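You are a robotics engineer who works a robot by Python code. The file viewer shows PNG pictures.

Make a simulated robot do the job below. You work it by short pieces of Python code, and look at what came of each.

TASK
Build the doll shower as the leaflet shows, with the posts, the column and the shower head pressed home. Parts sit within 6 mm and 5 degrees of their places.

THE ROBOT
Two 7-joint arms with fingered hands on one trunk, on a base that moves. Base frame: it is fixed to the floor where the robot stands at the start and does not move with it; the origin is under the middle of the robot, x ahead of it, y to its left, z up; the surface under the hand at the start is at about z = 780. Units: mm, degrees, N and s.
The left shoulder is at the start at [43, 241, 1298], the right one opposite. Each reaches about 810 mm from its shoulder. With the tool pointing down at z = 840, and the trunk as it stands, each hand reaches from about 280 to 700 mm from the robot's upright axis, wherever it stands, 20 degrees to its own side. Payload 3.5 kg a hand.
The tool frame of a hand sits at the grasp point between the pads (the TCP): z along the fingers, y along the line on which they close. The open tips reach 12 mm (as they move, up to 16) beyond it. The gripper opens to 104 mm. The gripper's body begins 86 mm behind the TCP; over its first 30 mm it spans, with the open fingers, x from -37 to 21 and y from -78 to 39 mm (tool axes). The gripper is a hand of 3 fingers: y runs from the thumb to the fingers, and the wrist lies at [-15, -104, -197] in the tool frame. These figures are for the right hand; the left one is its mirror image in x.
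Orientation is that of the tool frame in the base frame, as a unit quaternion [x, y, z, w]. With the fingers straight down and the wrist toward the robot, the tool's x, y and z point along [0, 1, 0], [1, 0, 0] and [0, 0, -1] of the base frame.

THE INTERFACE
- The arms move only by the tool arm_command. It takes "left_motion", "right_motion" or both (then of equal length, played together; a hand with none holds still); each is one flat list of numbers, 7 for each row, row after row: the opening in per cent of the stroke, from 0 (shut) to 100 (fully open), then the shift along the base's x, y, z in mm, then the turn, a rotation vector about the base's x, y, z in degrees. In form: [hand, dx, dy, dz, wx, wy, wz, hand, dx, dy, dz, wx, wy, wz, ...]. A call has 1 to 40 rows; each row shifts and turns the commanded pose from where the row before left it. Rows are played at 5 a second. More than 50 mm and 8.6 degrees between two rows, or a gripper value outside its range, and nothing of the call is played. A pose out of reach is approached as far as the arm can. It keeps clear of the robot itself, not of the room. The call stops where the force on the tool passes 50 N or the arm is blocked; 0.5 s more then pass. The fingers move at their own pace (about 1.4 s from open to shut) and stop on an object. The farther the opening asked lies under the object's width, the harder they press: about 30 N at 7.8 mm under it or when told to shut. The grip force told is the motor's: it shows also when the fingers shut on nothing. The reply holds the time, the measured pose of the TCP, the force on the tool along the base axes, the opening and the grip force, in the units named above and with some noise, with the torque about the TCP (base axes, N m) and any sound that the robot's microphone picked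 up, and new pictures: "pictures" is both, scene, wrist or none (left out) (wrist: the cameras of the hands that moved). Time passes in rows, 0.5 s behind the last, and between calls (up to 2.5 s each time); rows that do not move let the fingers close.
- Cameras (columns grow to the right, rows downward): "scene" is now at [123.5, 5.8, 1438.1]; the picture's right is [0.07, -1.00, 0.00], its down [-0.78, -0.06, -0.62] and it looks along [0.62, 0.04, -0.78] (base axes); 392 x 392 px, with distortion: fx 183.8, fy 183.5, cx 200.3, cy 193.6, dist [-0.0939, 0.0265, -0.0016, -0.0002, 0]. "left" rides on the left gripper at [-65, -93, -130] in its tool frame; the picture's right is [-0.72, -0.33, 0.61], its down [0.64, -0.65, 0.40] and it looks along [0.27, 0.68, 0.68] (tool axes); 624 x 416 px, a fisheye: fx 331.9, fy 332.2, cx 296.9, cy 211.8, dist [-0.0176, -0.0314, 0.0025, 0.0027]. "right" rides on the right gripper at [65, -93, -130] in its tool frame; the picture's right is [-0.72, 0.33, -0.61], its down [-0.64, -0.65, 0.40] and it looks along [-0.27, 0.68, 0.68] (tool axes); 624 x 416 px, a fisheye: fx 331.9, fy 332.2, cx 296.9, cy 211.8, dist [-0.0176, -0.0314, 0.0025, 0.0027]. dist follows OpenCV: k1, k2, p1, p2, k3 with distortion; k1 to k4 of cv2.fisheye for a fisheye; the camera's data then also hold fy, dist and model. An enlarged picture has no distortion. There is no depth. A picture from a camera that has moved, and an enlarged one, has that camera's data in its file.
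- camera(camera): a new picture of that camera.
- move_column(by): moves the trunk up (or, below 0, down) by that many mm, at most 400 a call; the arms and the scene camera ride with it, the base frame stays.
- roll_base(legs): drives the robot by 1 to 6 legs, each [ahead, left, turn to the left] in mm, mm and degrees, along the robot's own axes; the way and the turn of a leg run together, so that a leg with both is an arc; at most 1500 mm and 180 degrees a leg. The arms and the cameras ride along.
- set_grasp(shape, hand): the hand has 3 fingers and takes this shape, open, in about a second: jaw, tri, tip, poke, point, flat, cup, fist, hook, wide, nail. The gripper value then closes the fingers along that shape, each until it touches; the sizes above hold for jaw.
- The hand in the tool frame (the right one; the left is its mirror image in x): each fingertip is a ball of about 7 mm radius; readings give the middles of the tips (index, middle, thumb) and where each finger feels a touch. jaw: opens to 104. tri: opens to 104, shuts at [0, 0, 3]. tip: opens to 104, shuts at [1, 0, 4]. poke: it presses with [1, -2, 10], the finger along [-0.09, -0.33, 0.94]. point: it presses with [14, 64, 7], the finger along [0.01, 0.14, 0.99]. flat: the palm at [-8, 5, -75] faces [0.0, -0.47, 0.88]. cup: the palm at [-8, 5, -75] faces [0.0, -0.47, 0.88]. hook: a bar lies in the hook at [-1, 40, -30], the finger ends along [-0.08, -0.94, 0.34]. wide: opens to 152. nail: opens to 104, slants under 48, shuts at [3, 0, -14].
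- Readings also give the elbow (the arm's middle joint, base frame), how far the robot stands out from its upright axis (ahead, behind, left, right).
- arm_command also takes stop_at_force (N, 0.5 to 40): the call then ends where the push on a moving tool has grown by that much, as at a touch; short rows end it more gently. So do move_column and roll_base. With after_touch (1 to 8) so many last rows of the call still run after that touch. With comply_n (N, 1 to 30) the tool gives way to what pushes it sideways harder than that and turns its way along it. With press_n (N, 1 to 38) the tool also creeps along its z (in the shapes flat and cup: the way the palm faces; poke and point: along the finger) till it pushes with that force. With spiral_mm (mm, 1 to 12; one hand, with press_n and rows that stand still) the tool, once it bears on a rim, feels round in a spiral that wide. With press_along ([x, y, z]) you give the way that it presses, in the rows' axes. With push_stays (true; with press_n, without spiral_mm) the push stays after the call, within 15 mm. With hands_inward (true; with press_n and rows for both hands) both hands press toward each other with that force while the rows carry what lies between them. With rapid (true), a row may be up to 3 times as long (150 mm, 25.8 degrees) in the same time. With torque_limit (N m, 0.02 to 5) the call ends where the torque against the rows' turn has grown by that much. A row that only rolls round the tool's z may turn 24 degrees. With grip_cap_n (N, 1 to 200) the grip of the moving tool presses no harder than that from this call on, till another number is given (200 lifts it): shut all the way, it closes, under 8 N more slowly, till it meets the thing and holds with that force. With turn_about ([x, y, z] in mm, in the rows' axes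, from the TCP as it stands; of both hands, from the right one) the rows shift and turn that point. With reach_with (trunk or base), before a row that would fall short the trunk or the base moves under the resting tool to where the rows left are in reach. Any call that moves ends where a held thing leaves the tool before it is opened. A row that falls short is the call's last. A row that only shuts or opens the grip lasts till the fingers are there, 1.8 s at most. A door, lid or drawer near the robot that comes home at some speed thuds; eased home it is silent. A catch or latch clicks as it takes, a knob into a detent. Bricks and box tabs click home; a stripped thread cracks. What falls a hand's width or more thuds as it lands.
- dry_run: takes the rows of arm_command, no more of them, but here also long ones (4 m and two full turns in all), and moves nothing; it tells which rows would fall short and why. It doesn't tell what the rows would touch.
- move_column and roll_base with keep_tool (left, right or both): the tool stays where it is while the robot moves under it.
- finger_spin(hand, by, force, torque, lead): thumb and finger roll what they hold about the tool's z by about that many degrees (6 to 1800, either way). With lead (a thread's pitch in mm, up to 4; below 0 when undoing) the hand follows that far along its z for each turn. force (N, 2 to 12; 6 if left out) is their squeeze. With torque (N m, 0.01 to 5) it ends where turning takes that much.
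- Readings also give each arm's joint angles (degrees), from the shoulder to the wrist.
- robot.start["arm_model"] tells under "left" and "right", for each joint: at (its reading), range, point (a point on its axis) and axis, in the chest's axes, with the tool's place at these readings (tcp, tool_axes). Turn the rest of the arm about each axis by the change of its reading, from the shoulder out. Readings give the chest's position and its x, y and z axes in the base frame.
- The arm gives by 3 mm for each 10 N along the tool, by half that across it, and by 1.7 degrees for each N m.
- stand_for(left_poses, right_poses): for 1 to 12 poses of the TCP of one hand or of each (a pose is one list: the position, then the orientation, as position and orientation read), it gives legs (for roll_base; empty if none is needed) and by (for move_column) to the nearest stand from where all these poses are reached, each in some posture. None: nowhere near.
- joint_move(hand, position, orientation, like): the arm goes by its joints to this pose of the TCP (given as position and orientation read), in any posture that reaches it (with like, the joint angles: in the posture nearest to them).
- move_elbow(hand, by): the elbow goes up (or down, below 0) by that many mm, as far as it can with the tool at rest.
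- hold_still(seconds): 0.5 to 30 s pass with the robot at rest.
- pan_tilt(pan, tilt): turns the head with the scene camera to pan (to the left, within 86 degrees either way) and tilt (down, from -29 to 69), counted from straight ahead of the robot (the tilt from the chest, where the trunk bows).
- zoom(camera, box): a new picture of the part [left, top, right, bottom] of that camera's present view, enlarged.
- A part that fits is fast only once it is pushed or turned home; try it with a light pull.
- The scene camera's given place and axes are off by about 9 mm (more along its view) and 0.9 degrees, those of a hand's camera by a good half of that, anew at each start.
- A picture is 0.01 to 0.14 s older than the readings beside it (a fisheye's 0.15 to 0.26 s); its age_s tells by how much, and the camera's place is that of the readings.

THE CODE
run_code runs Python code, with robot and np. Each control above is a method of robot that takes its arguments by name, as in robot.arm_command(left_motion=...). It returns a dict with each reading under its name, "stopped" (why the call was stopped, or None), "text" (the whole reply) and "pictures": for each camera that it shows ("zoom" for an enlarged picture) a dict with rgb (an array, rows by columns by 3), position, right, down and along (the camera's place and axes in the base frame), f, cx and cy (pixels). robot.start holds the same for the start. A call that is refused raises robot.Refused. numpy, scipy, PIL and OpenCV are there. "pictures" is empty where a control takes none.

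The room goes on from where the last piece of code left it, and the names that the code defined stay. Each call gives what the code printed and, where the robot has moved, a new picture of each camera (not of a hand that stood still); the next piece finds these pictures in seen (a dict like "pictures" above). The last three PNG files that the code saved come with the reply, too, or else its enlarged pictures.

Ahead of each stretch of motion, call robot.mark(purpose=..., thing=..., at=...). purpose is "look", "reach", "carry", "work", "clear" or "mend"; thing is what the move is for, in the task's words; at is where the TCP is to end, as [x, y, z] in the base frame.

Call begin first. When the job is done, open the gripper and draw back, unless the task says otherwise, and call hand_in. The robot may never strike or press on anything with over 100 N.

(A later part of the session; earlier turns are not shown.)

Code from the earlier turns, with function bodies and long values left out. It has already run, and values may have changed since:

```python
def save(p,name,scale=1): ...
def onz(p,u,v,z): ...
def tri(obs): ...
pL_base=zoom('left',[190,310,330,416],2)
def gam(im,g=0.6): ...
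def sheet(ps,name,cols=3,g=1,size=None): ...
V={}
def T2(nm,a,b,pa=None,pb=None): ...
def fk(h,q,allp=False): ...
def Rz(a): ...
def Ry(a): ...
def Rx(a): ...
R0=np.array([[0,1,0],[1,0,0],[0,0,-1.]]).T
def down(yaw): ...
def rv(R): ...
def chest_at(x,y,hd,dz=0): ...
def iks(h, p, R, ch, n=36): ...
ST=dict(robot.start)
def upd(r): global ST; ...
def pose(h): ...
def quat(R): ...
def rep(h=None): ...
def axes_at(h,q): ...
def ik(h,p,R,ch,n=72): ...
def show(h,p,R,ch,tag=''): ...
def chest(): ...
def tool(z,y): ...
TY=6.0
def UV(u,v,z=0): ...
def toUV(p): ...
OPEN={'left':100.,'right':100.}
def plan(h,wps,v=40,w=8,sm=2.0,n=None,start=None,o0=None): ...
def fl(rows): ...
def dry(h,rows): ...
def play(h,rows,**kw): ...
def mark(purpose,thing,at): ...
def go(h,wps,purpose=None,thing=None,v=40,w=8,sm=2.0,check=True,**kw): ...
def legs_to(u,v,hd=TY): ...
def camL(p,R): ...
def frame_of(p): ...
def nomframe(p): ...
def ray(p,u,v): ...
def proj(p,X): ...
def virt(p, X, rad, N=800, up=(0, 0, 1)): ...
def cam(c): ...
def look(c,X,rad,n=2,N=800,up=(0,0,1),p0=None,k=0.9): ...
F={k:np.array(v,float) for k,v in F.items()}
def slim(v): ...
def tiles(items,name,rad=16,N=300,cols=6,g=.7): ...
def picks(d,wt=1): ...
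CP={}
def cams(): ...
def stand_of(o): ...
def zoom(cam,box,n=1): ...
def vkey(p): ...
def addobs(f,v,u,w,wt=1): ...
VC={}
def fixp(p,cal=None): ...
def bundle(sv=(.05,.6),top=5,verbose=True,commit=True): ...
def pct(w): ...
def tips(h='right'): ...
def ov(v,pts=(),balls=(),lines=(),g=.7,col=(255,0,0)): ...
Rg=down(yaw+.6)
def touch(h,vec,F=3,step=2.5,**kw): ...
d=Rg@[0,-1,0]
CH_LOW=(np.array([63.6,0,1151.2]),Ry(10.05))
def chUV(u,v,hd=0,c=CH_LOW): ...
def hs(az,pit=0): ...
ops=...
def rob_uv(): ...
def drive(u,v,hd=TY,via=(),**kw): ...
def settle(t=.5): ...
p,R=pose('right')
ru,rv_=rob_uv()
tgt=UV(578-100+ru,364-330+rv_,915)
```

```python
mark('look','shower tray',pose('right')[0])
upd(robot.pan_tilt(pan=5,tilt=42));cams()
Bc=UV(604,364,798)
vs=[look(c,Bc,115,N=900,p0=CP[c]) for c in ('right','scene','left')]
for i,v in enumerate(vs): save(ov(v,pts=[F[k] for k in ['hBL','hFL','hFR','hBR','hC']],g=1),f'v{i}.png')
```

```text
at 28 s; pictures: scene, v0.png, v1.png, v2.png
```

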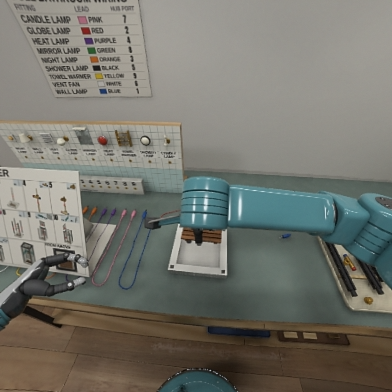

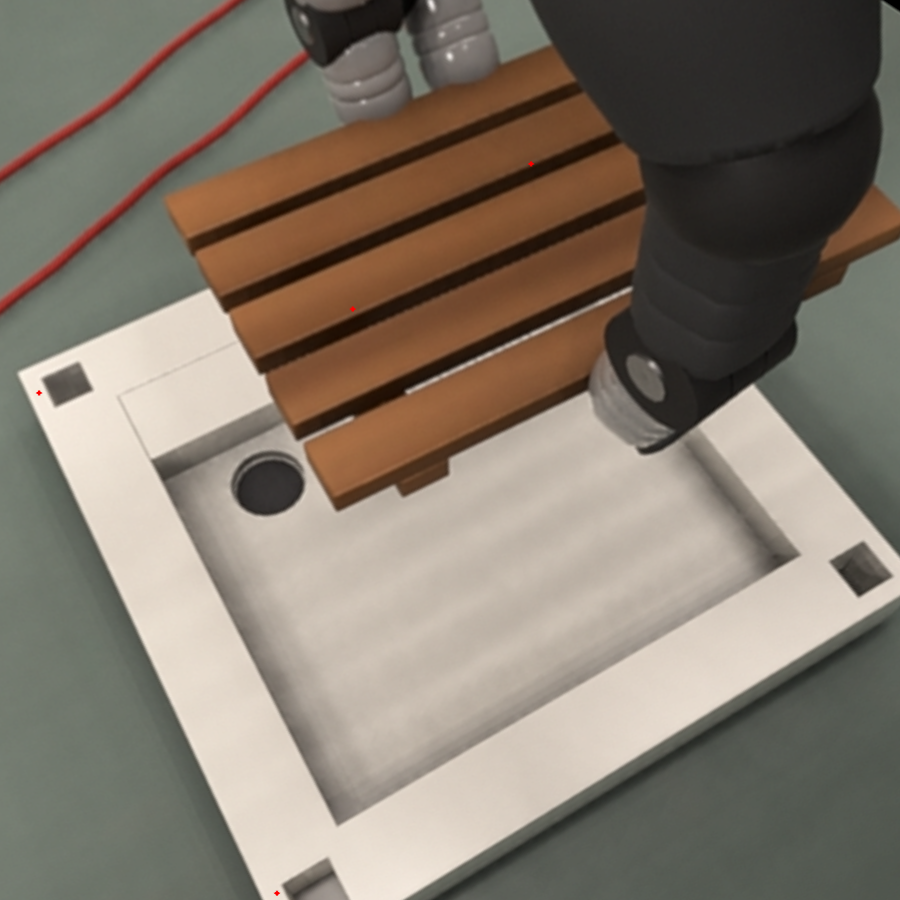

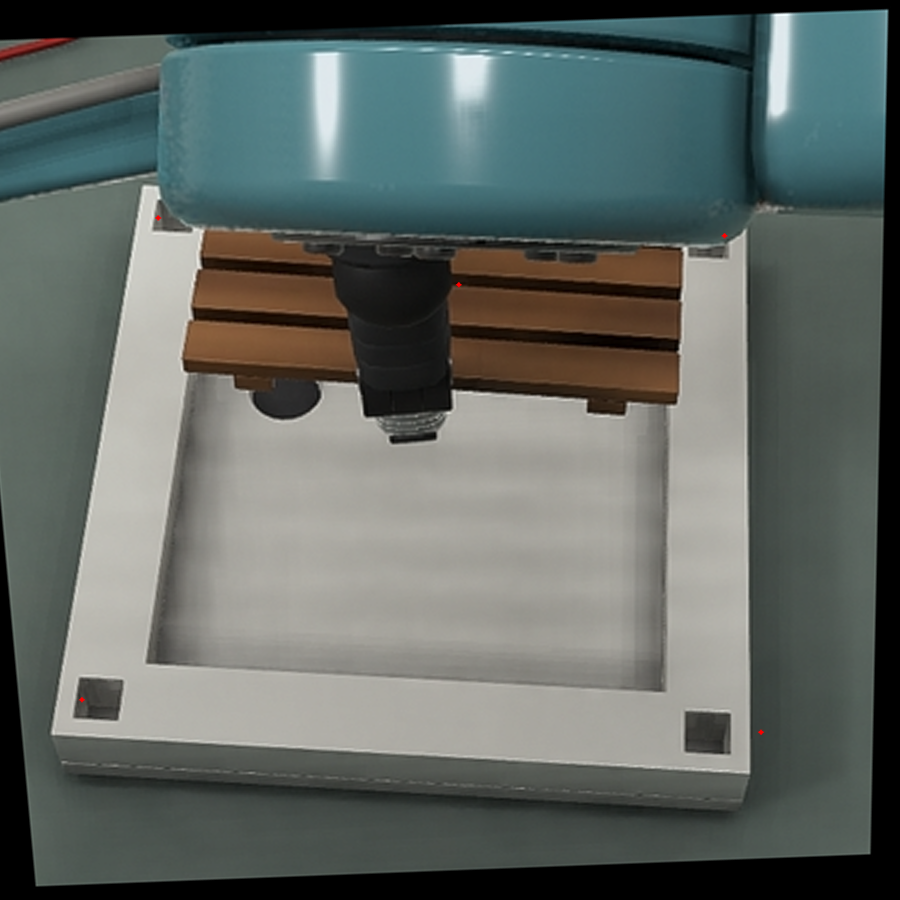

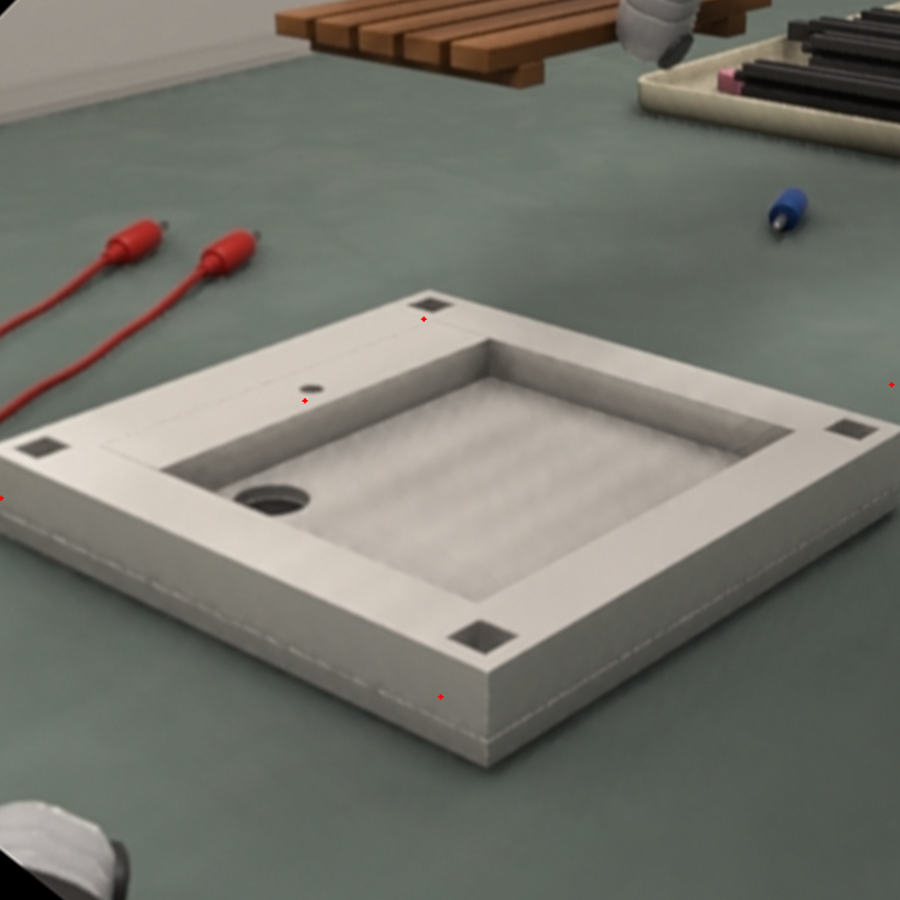

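```python
vr,vs_,vl=vs
PK={0:dict(hBL=(67,384),hFR=(861,569),bFL=(338,825),bFR=(801,554),bBL=(151,458),oBL=(18,373),drain=(268,483)),
1:dict(hFL=(99,699),hFR=(708,733),bFL=(146,663),bFR=(664,691),oBL=(142,185),oFL=(51,734),oFR=(750,772)),
2:dict(hBL=(41,447),hFL=(482,636),hFR=(852,429),hBR=(430,304),hC=(312,389),bBL=(159,469),bBR=(489,339),bFR=(796,431),bFL=(479,602),oFL=(488,672),oBR=(430,290),drain=(272,499))}
for i in PK:
    for f,a in PK[i].items():
        addobs(f,vs[i],*a,.7);F.setdefault(f,onz(vs[i],*a,803))
for f,a in dict(oBL=(220,335),oFL=(348,960),oFR=(820,570),bFL=(381,823),bFR=(726,531),bBL=(294,429),drain=(392,429)).items(): addobs(f,pL_base,(a[0]+.5)/1.6,(a[1]+.5)/1.6,.7)
bundle((.02,.7))
for n in ['hFL','hFR','hBL','hBR','hC','bFL','bFR','bBL','oFL','oFR','oBL','drain','plug','soap','frNL']: print(n,toUV(F[n]),bundle.sd.get(n))
for k in VC: print(k[0],np.array(k[1:4]),VC[k][3:])
p,R=pose('right')
for nm,a,b in [('FL',(165,199),(276,14)),('NL',(333,493),(490,50))]:
    X,e=tri([(vr,*a),(vl,*b)]);print(nm,R.T@(X-p),e)
X,e=tri([(vr,333,493),(vs_,183,359)]);print(R.T@(X-p),e)
for a in [(183,359),(677,389)]: print(R.T@(onz(vs_,*a,X[2])-p))
```

```text
left [-0.5  -0.33  0.21  1.9   1.16 -8.55] +- [0.06 0.07 0.05 1.   0.98 1.04] rms 0.21
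right [ 0.1  -0.33  0.7   0.74  0.99 -4.8 ] +- [0.08 0.09 0.07 1.06 1.05 1.01] rms 0.22
scene [-0.16  0.43 -0.31 -4.84 -3.38 10.4 ] +- [0.08 0.07 0.05 1.11 1.34 0.95] rms 0.32
cost 60.3 evid 289.3 [('dkFR', 'scene', 0.98), ('b2R', 'scene', 0.82), ('t1R', 'right', 0.75), ('b1R', 'right', 0.68), ('b2R', 'right', 0.66)]
hFL [525.32 441.86 803.4 ] [0.96 0.79 0.87]
hFR [522.73 297.92 803.47] [0.96 0.71 0.86]
hBL [669.01 439.38 803.39] [1.06 0.8  0.86]
hBR [666.07 296.11 803.71] [1.11 0.78 0.89]
hC [645.97 367.57 803.39] [1.05 0.78 0.86]
bFL [535.09 431.5  803.63] [0.97 0.78 0.87]
bFR [533.06 307.74 803.26] [0.97 0.73 0.87]
bBL [637.06 429.42 803.44] [1.06 0.79 0.88]
oFL [515.67 451.94 803.37] [0.97 0.8  0.88]
oFR [512.46 288.16 804.19] [0.99 0.75 1.05]
oBL [679.21 449.06 803.01] [1.14 0.85 1.02]
drain [622.42 406.17 791.48] [1.04 0.78 0.88]
plug [470.6  -90.69 797.68] [1.02 0.65 1.1 ]
soap [797.44 -78.33 792.05] [1.51 0.7  1.05]
frNL [ 588.9  -636.21  798.57] [1.22 1.09 1.31]
left [278.5 269.8 985.9] [ 0.01 -0.73  0.08]
left [ 280.2  269.8 1135.2] [ 0.19 -0.29 -0.78]
left [ 358.    74.9 1195.2] [0.12 0.13 0.13]
right [ 396.9 -156.8 1244.7] [-0.03  0.03 -0.65]
right [ 397.  -156.8 1244.7] [-0.23  0.49 -0.15]
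right [ 516.2 -533.4 1052.2] [-0.86 -0.52  2.47]
right [ 517.7 -533.1 1199.8] [ 0.67  0.68 -1.68]
scene [ 101.3   72.4 1456.1] [0.17 0.09 0.  ]
scene [ 119.3  -36.9 1443.3] [-0.34 -0.53  0.08]
scene [ 219.7 -141.1 1443.4] [-0.11 -0.3   0.12]
scene [ 269.9 -135.4 1293.5] [0.01 0.27 0.03]
left [247.6 729.7 987.3] [-0.25  1.02  0.27]
right [ 437.4  483.4 1044.8] [ 0.44 -0.64  0.38]
scene [ 247.4  370.2 1302.8] [ 0.21  0.4  -0.11]
FL [44.58 29.78  3.55] [0.123021750515114, 0.12302175051509295]
NL [ 44.77 -30.95   2.76] [0.6309807311570961, 0.6309807311571212]
[ 45.06 -30.12   3.77] [0.24325083679972537, 0.2432508367997701]
[ 45.13 -30.39   3.77]
[-54.39 -30.62   3.77]
at 28 s; pictures: none, as the robot has not moved
```

```python
def shower_frame():
    global SC,SY
    H=np.array([F[k] for k in ['hFL','hFR','hBL','hBR']]);SC=H.mean(0)
    a=(H[2]+H[3]-H[0]-H[1]);b=(H[0]+H[2]-H[1]-H[3])
    SY=(np.degrees(np.arctan2(a[1],a[0]))+np.degrees(np.arctan2(b[1],b[0]))-90)/2
shower_frame();print(SC,SY)
def SB(a,b,z=0): return SC+Rz(SY)@np.array([a,b,z],float)
def toSB(p): return Rz(-SY)@(np.array(p,float)-SC)
for n in ['hC','drain','bFL','bBL','bFR']: print(n,toSB(F[n]))
Rp=Rz(SY)@Ry(10)@R0
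T=SB(4.7,0,-12+1.5)-Rp@[-4.7,30.6,12.8];print(toSB(T))
go('right',[(T+[0,0,25],Rp),(T+[0,0,5],Rp,0,10)],'carry','duckboard',v=30);rep('right')
touch('right',[0,0,-7],F=2.5,step=1.2);rep('right');print(toSB(pose('right')[0]))
cams()
dk=[SB(-57.3,50,-4),SB(4.7,50,-4),SB(4.7,-50,-4),SB(-57.3,-50,-4),SB(-57.3,50,-4)]
vs=[look(c,SB(-25,0,0),80,N=700,p0=CP[c]) for c in ('right','left')]
sheet([ov(v,lines=[dk],g=1) for v in vs],'a.png',2)
```

```text
[553.97 429.07 803.49] 5.019985726981801
hC [50.2  -0.39 -0.1 ]
drain [ 26.    37.81 -12.01]
bFL [-61.76  61.64   0.14]
bBL [40.24 61.3  -0.05]
bFR [-61.67 -62.14  -0.24]
[-23.21   4.7    7.42]
right [529.9 431.  815.4] z [-0.17 -0.02 -0.99] y [ 0.98  0.08 -0.17] w 56.1 gf 10.5 F [0.3, 0.5, -0.1] M [0.01, 0.01, -0.03] q [77.0, 7.2, -87.4, 95.4, 40.0, -90.9, 87.5] el [450.6, 131.4, 1029.9]
base [63.9, 338.7, 5.4] chest [127.8, 350.1, 1151.7] stopped None
right_fingertips: [[6.1, 34.7, 3.8], [-10.6, 35.9, 3.4], [-0.5, -35.4, 2.7]]
right_touch: [[5.7, 30.5, 4.0], [-10.4, 31.5, 3.4], [-0.5, -30.5, 2.9]]
right joints allow a turn about the tool's z of: [80.0, -140.0]
STOPPED: stopped in row 6 (right hand): the force on the tool changed by as much as was asked; the commanded pose now lies on the row's line, as far along as the tool got
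right [529.9 431.9 809.9] z [-0.17 -0.02 -0.99] y [ 0.98  0.09 -0.17] w 55.9 gf 10.1 F [-0.6, -0.4, 0.5] M [0.0, -0.02, -0.02] q [76.5, 7.3, -87.7, 95.0, 39.3, -90.3, 87.5] el [451.2, 129.6, 1028.8]
base [63.9, 338.7, 5.4] chest [127.6, 350.0, 1151.6] stopped stopped in row 6 (right hand): the force on the tool changed by as much as was asked; the commanded pose now lies on the row's line, as far along as the tool got
right_fingertips: [[5.2, 35.9, 3.9], [-10.9, 34.5, 3.7], [1.3, -36.7, 3.2]]
right_touch: [[6.1, 32.0, 5.2], [-11.4, 30.0, 4.2], [0.1, -31.1, 3.2]]
right joints allow a turn about the tool's z of: [80.0, -140.0]
stopped in row 6 (right hand): the force on the tool changed by as much as was asked; the commanded pose now lies on the row's line, as far along as the tool got
[-23.73   4.92   6.41]
at 32 s; pictures: scene, right, a.png
```

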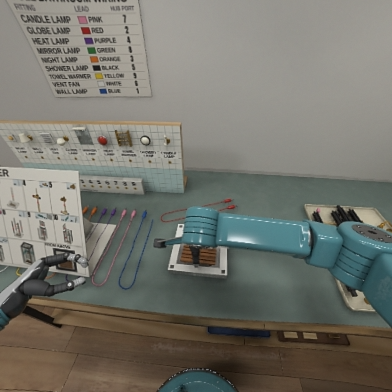

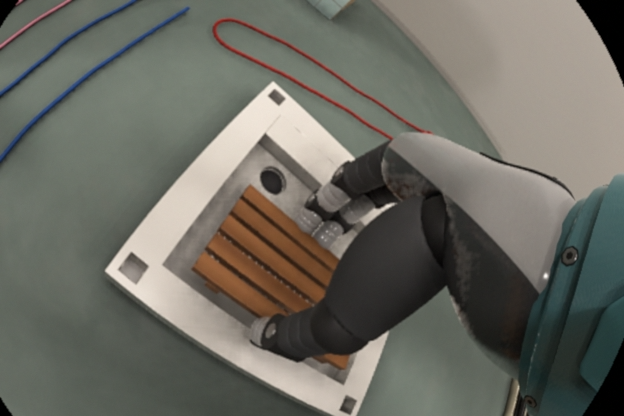

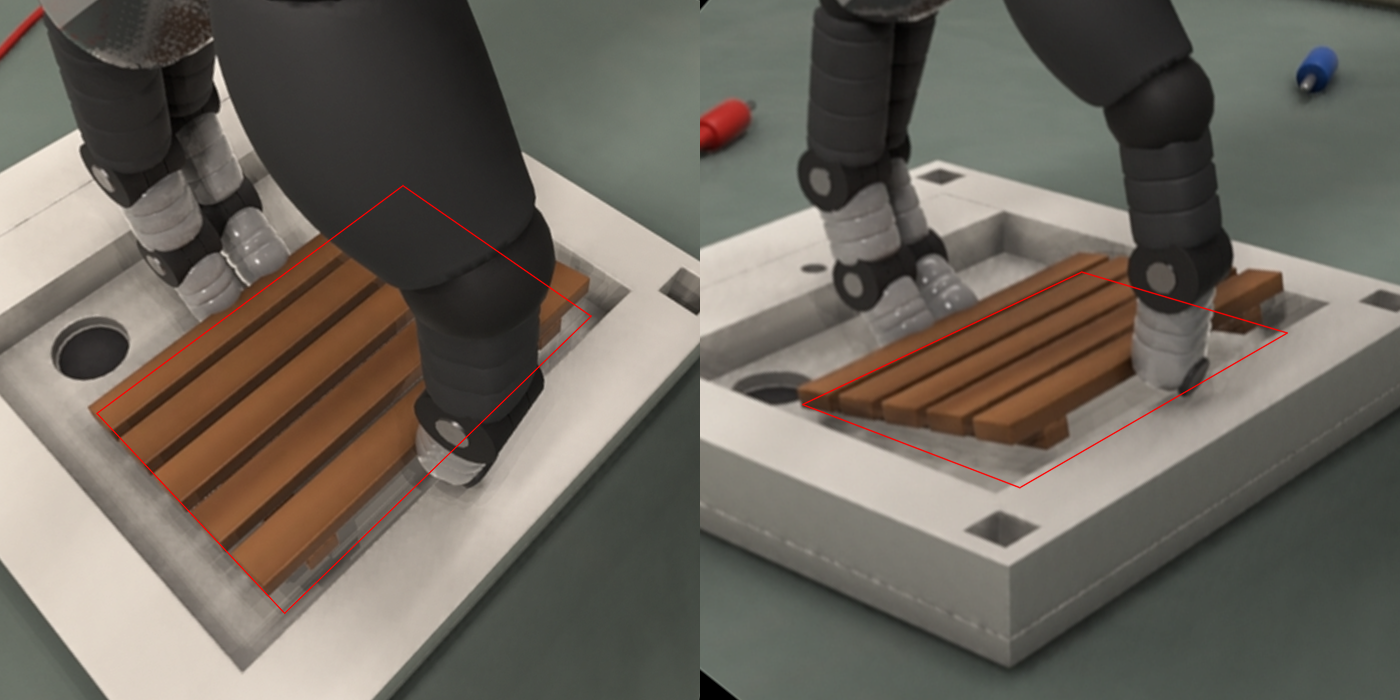

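```python
p,R=pose('right')
mark('clear','duckboard',p+[0,0,70])
play('right',[[pct(60),0,0,.6,0,0,0],[pct(64),0,0,.5,0,0,0],[pct(68),0,0,.5,0,0,0],[pct(70),0,0,1,0,0,0],[pct(72),0,0,8,0,0,0],[pct(76),0,0,25,0,0,0],[pct(80),0,0,25,0,0,0],[pct(80),0,0,10,0,0,0]])
upd(robot.set_grasp(shape='tip',hand='right'));OPEN['right']=100;rep('right')
Rg=down(TY+40);G=F['plug'].copy()
go('right',[(UV(520,130,890),down(TY+20),60),(G+[0,0,50],Rg,pct(28))],'reach','drain plug',v=48);settle();rep('right')
cams()
vs=[look(c,SB(-15,0,0),85,N=700,p0=CP[c]) for c in ('scene','left')]
sheet([ov(v,lines=[dk],g=1) for v in vs],'a.png',2)
vs=[look(c,G+[0,0,25],60,N=600,p0=CP[c]) for c in ('right','scene','left')]
sheet([ov(v,pts=[G],balls=[(t,7) for t in tips()]) for v in vs],'b.png',3)
```

```text
right [530.3 430.3 880.5] z [-0.17 -0.02 -0.99] y [ 0.98  0.08 -0.17] w 100.3 gf 0.0 F [-0.6, 0.0, -0.3] M [-0.01, 0.01, 0.0] q [81.8, 7.2, -81.0, 99.6, 45.4, -98.5, 86.1] el [462.7, 133.6, 1057.3]
base [63.9, 338.7, 5.4] chest [127.7, 350.0, 1151.7] stopped None
right_fingertips: [[0.7, 56.9, 3.3], [-8.5, -2.9, -42.1], [-0.2, -58.5, 2.0]]
right [477.4 -40.3 847.7] z [-0.  0. -1.] y [ 0.69  0.72 -0.  ] w 29.0 gf 0.0 F [-0.2, 0.1, -0.1] M [0.02, -0.01, 0.01] q [72.9, 102.3, -88.6, 116.0, 111.2, -33.7, -43.7] el [170.5, -191.9, 1167.0]
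base [63.9, 338.7, 5.4] chest [127.6, 350.0, 1152.0] stopped None
left_mean force: [-0.02, -0.16, 0.28]
right_mean force: [0.22, -0.09, -0.4]
right_fingertips: [[-0.1, 21.4, 3.8], [-9.0, -4.9, -46.4], [0.4, -20.5, 2.9]]
at 39 s; pictures: scene, right, a.png, b.png
```

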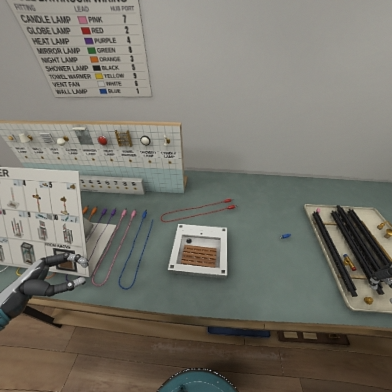

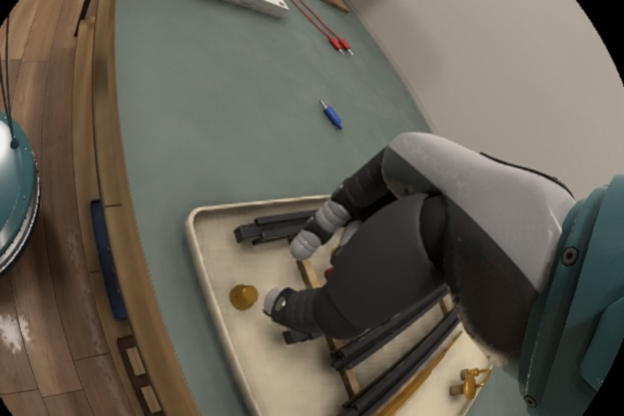

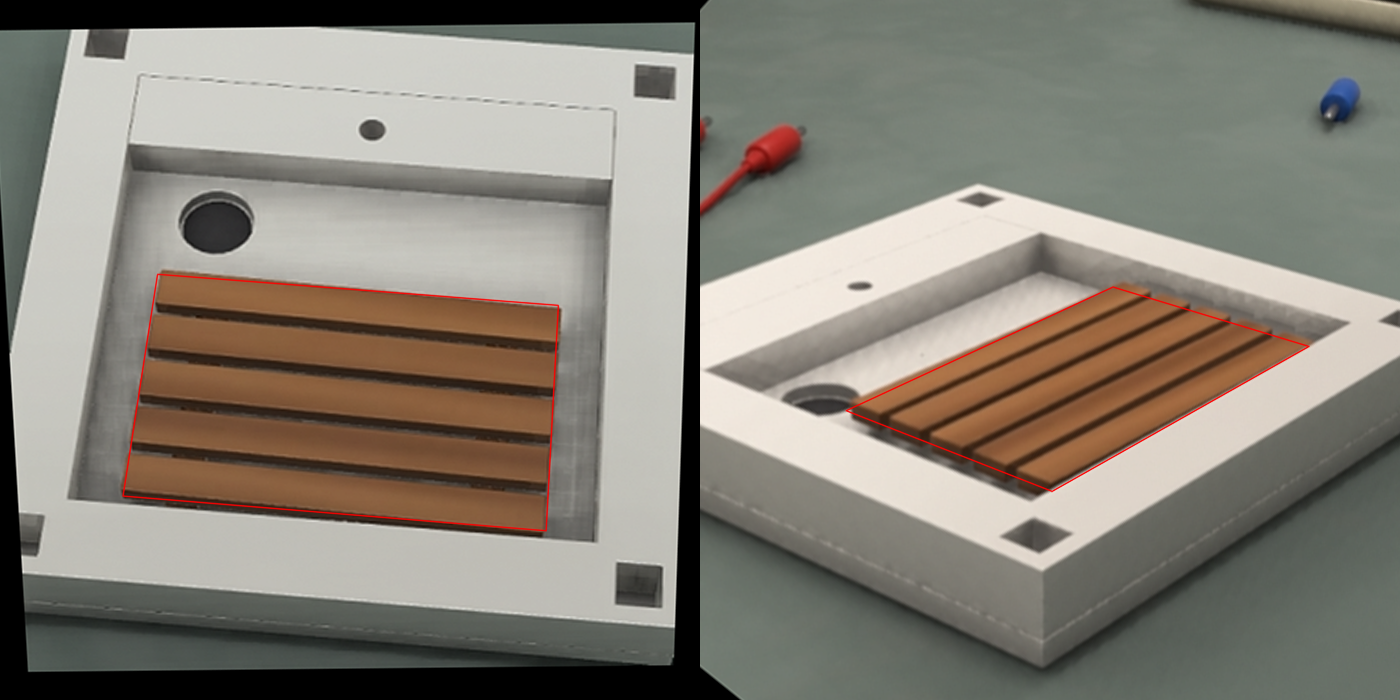

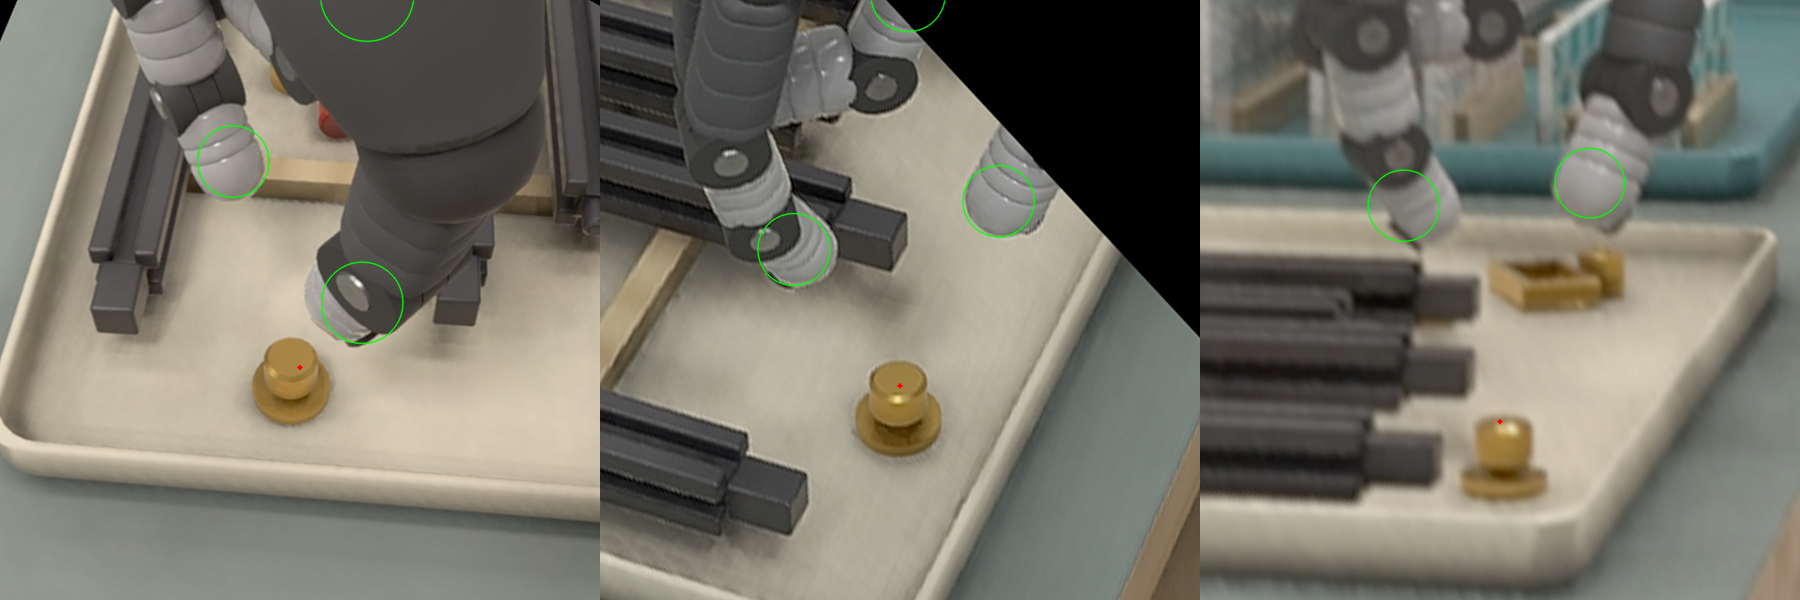

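```python
addobs('plug',vs[0],291,357);addobs('plug',vs[1],298,380);addobs('plug',vs[2],304,420,.7)
for nm,key,a,b in [('t1a','p1b',(115,205),(175,222)),('t1b','p1b',(163,260),(239,181)),('t2a','p2b',(122,240),(201,222)),('t2b','p2b',(194,270),(248,174)),('t4a','p4b',(165,277),(223,213)),('t4b','p4b',(247,272),(261,164))]:
    addobs(nm,V[key,'r'],*a,.6);addobs(nm,V[key,'l'],*b,.6);F[nm]=tri([(V[key,'r'],*a),(V[key,'l'],*b)])[0]
it=[(f,'right') for f in ['t1a','t1b','t2a','hFR']]+[(f,'scene') for f in ['t1a','t1b','t2a','t2b','mixh','soap','hFL','hFR','hBL','hBR','hC']]+[(f,'left') for f in ['soap','t1a','hC']]
tiles(it,'a.png',rad=10)
```

```text
at 39 s; pictures: a.png
```

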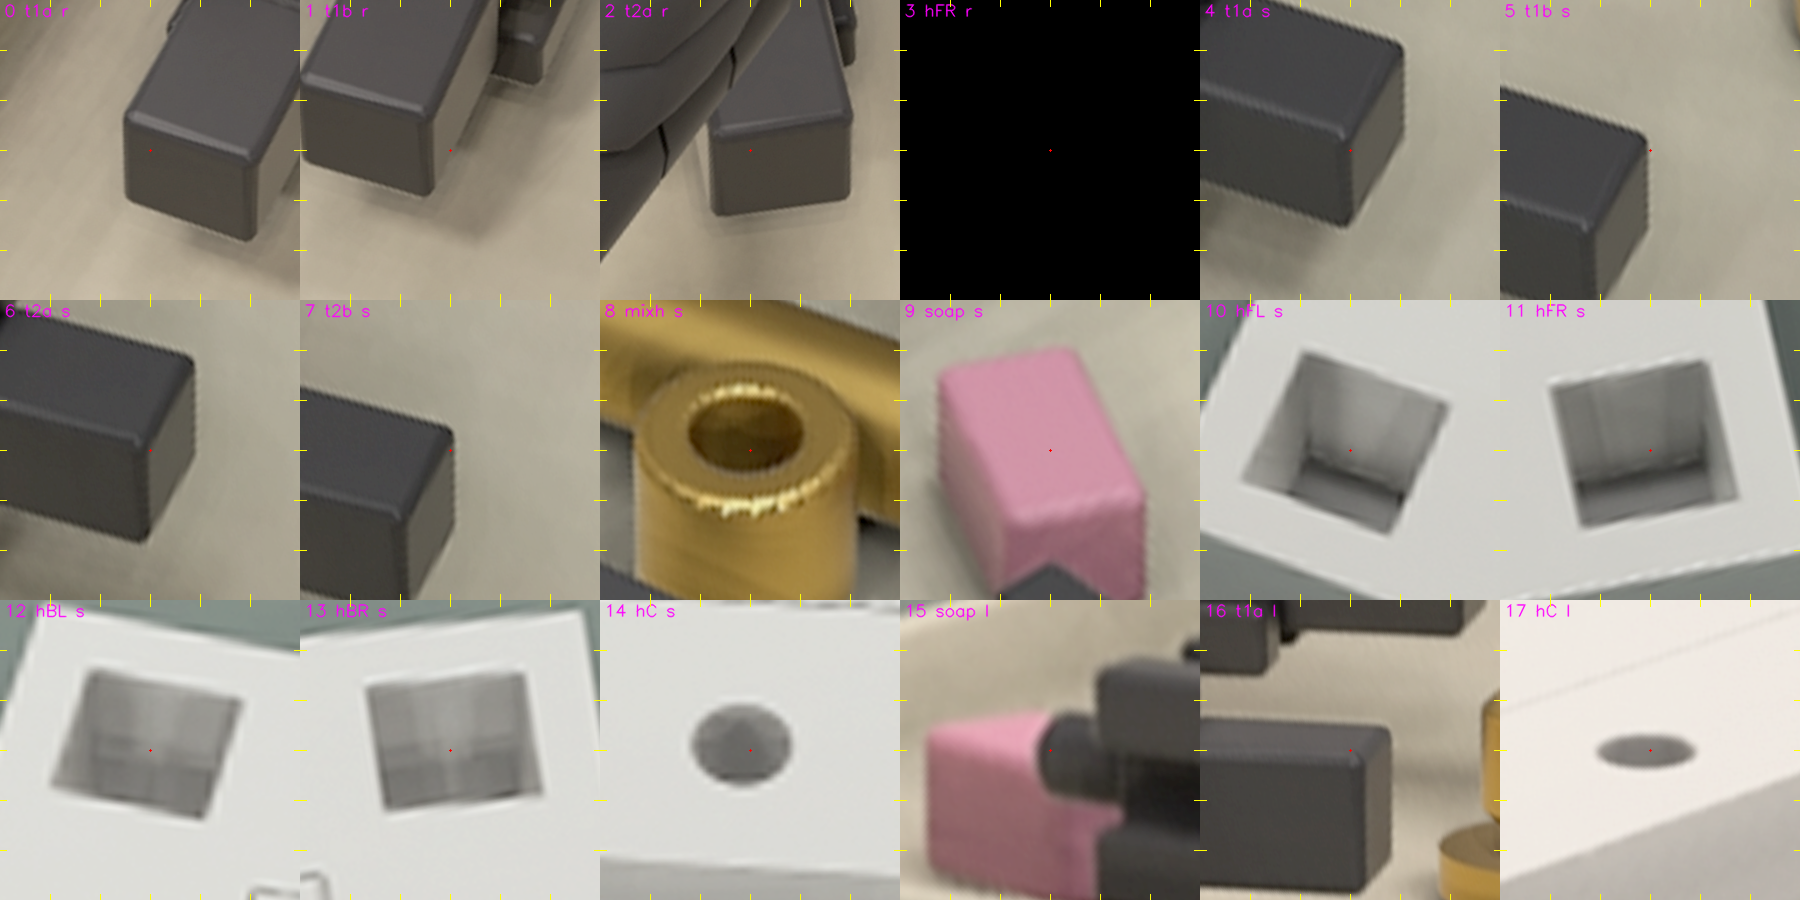

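```python
picks([(128,117),(425,114),(715,131),(1344,137),(1645,137),(142,443),(451,431),(745,430),(1038,432),(1346,441),(1645,443),(147,743),(454,742),(742,744),(1357,760),(1647,751)])
bundle((.02,.8));shower_frame();print(SC,SY)
for k in list(VC)[-4:]: print(k[0],np.array(k[1:4]),VC[k][3:])
for n in ['plug','t1a','t1b','t2a','t2b','t4a','t4b','mixh','soap','dishh']: print(n,toUV(F[n]),bundle.sd.get(n))
for c in ('right','left'):
    p,R=pose(c);print(c,R.T@(CP[c]['position']-p),R.T@(fixp(CP[c])['position']-p))
p,R=pose('right');print(R.T@(F['plug']-p))
vs=[look(c,p+[0,0,-5],35,N=500,p0=CP[c]) for c in ('right','scene','left')]
sheet([ov(v,balls=[(p+R@[0,21.2,3.5],7),(p+R@[0,-21.2,3],7)]) for v in vs],'b.png',3)
```

```text
left [-0.44 -0.33  0.18  1.73  2.06 -9.06] +- [0.05 0.06 0.05 0.91 0.91 1.03] rms 0.21
right [ 0.19 -0.26  0.78 -0.6   2.27 -5.44] +- [0.07 0.09 0.06 0.94 0.88 1.01] rms 0.21
scene [-0.06  0.4  -0.26 -4.79 -1.39 10.3 ] +- [0.06 0.05 0.04 0.87 1.1  0.94] rms 0.29
cost 70.0 evid 349.3 [('dkFR', 'scene', 0.99), ('b2R', 'scene', 0.82), ('t1R', 'right', 0.73), ('gR', 'scene', 0.67), ('b1R', 'right', 0.66)]
[553.2  429.21 803.52] 4.983034877846876
right [ 437.4  483.4 1044.8] [ 0.97 -1.    0.6 ]
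scene [ 247.4  370.2 1302.8] [ 0.17  0.18 -0.02]
right [365.  -61.1 977.8] [-0.67  1.25 -0.1 ]
scene [ 247.5  370.2 1302.6] [0.17 0.24 0.11]
plug [469.88 -90.17 797.85] [0.84 0.62 0.94]
t1a [475.19 -45.46 803.74] [0.84 0.65 0.93]
t1b [475.07 -54.4  804.1 ] [0.85 0.64 0.95]
t2a [ 484.28 -121.63  804.2 ] [0.87 0.64 0.98]
t2b [ 484.5  -130.62  803.77] [0.88 0.68 1.02]
t4a [ 498.23 -197.14  805.01] [0.94 0.72 1.29]
t4b [ 498.74 -206.73  802.83] [0.95 0.73 1.31]
mixh [577.56 -81.11 797.24] [0.92 0.64 0.93]
soap [797.02 -77.87 792.1 ] [1.14 0.7  0.98]
dishh [ 484.55 -286.92  793.84] [0.91 0.74 1.15]
right [  66.98  -93.17 -129.71] [  67.12  -99.67 -131.24]
left [ -65.7   -95.07 -130.28] [ -67.14 -103.46 -133.68]
[ 0.11 -0.58 49.85]
at 39 s; pictures: b.png
```

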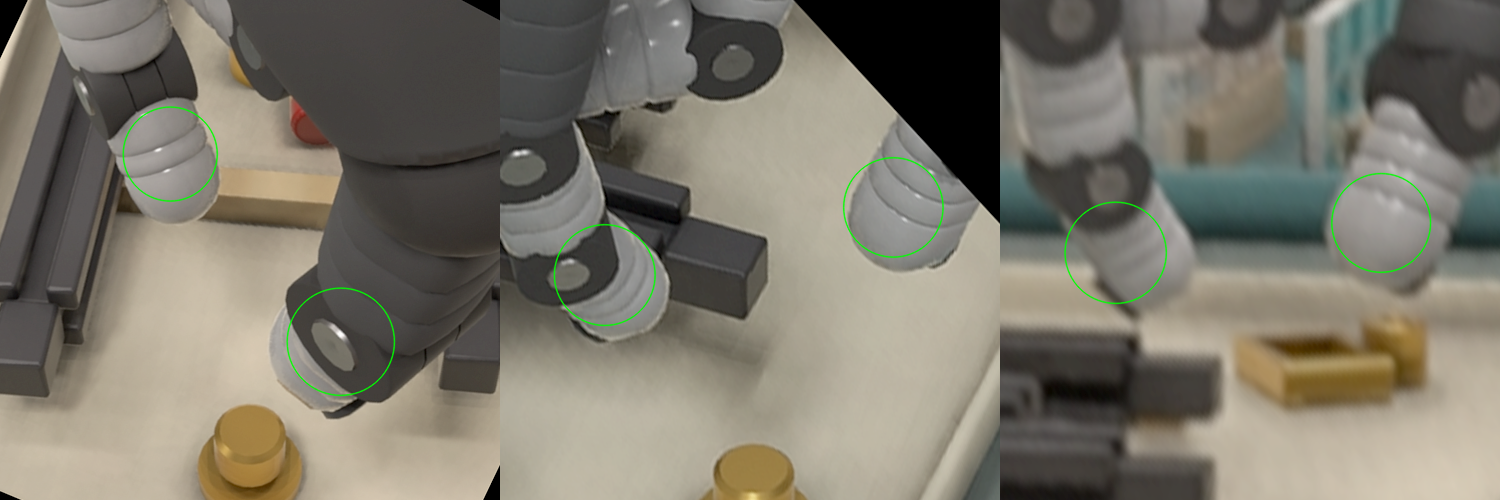

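```python
TCPLOG={}
def cams(cs=('left','right','scene')):
    for c in cs:
        CP[c]=cam(c)
        if c!='scene': TCPLOG[vkey(CP[c])]=pose(c)
cams()
def still(h,n=2): return [[OPEN[h],0,0,0,0,0,0]]*n
def go(h,wps,purpose=None,thing=None,v=40,w=8,sm=2.0,check=True,hold=0,**kw):
    rows=plan(h,wps,v,w,sm)
    if hold: rows=np.vstack([rows]+[[rows[-1,0],0,0,0,0,0,0]]*hold)
    if check and len(rows)<=40:
        t=robot.dry_run(**{h+'_motion':fl(rows)})['text']
        if 'would fall short' in t: print(t);raise RuntimeError('falls short')
    if purpose: mark(purpose,thing,plan.tr[-1][0])
    return play(h,rows,**kw)
G=F['plug']+[0,0,2.0]
go('right',[(G+[0,0,14],Rg),(G,Rg,None,8)],'reach','drain plug',v=25,hold=1);rep('right')
cams()
vs=[look(c,F['plug'],30,N=500,p0=CP[c]) for c in ('right','scene','left')]
sheet([ov(v,pts=[F['plug']]) for v in vs],'b.png',3)
```

```text
right [476.9 -40.4 798.7] z [-0.  0. -1.] y [ 0.69  0.72 -0.  ] w 26.6 gf 0.0 F [2.5, 0.4, -0.4] M [-0.01, 0.0, 0.04] q [69.7, 97.7, -93.9, 111.8, 112.9, -26.1, -49.1] el [191.5, -188.9, 1151.5]
base [63.9, 338.7, 5.4] chest [127.8, 350.1, 1152.0] stopped None
right_fingertips: [[-0.1, 21.4, 3.8], [-9.0, -4.9, -46.4], [-1.4, -21.3, 3.1]]
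right_touch: [-, -, [2.7, -28.6, 4.9]]
right joints allow a turn about the tool's z of: [0.0, -170.0]
at 41 s; pictures: scene, right, b.png
```

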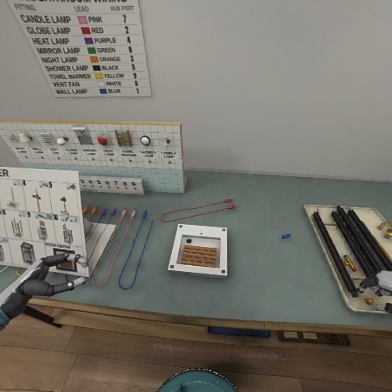

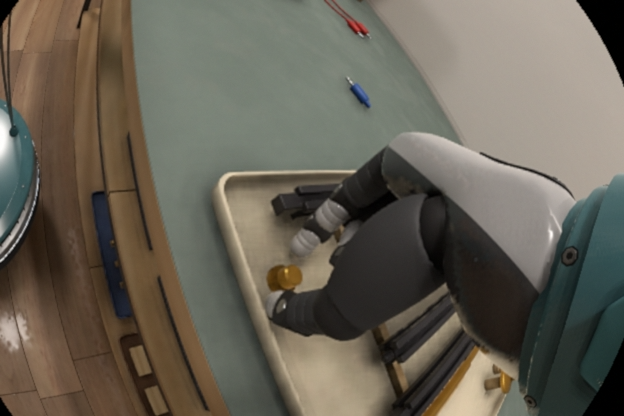

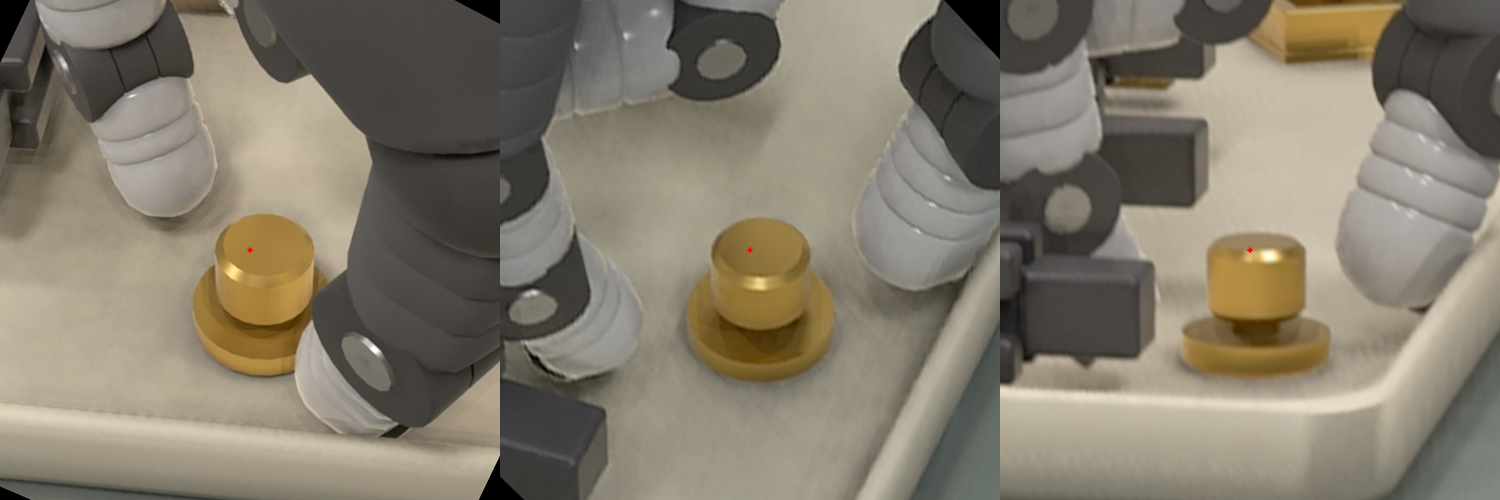

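```python
X,e=tri([(vs[0],268,245),(vs[1],261,249),(vs[2],256,243)]);print(toUV(X),e)
p,R=pose('right');d=X-p;d[2]=.5;print(d)
mark('reach','drain plug',p+d)
play('right',[[pct(20),0,0,0,0,0,0],[pct(16),*d,0,0,0],[0,0,0,0,0,0,0],[0,0,0,0,0,0,0]],grip_cap_n=6);rep('right')
p,R=pose('right')
Rp=down(SY+80)
T=F['drain']+[0,0,-4+15.2+1.4]
print(toSB(T))
go('right',[(p+[0,0,15],R,0,12),(p+[0,0,75],R),(T+[0,-40,75],Rp),(T+[0,0,50],Rp),(T+[0,0,22],Rp,0,15)],'carry','drain plug',v=45,hold=2);rep('right')
cams()
p,R=pose('right')
vs=[look(c,p+[0,0,-18],35,N=600,p0=CP[c]) for c in ('right','scene','left')]
sheet([ov(v,pts=[F['drain'],p+[0,0,-1.4]]) for v in vs],'b.png',3)
```

```text
[469.47 -91.82 798.08] [1.0432762041681671, 1.1611519494139577, 0.20557529128976468]
[-0.41 -1.85  0.5 ]
right [477.7 -42.4 800. ] z [-0.  0. -1.] y [ 0.7   0.72 -0.  ] w 12.2 gf 6.1 F [0.0, -0.4, -0.7] M [-0.01, 0.0, 0.01] q [69.8, 97.9, -94.0, 111.6, 113.6, -26.3, -49.8] el [191.5, -188.6, 1151.2]
base [63.9, 338.7, 5.4] chest [127.6, 350.0, 1152.0] stopped None
left_mean force: [0.19, -0.32, 0.05]
right_mean force: [-0.11, -0.15, 0.01]
right_fingertips: [[0.5, 10.9, 3.3], [-8.6, -5.4, -52.6], [-0.2, -12.0, 1.6]]
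right_touch: [[1.0, 5.6, 3.0], -, [0.0, -6.5, 2.4]]
right joints allow a turn about the tool's z of: [0.0, -170.0]
[25.91 37.84  0.65]
right [574.5 469.3 826.1] z [ 0.01  0.   -1.  ] y [0.09 1.   0.  ] w 12.3 gf 6.2 F [0.2, -0.9, -0.6] M [-0.02, -0.01, -0.01] q [79.7, 11.1, -83.2, 75.7, 81.4, -51.9, -19.7] el [459.0, 113.7, 1044.9]
base [63.9, 338.7, 5.4] chest [128.1, 350.5, 1150.7] stopped None
left_mean force: [-0.4, 0.03, -0.47]
right_mean force: [0.09, 0.02, -0.07]
right_fingertips: [[0.5, 10.9, 3.3], [-8.2, -2.4, -58.3], [1.5, -10.9, 1.9]]
right_touch: [[0.9, 6.1, 3.6], -, [0.9, -5.7, 2.2]]
right joints allow a turn about the tool's z of: [140.0, -50.0]
at 47 s; pictures: scene, right, b.png
```

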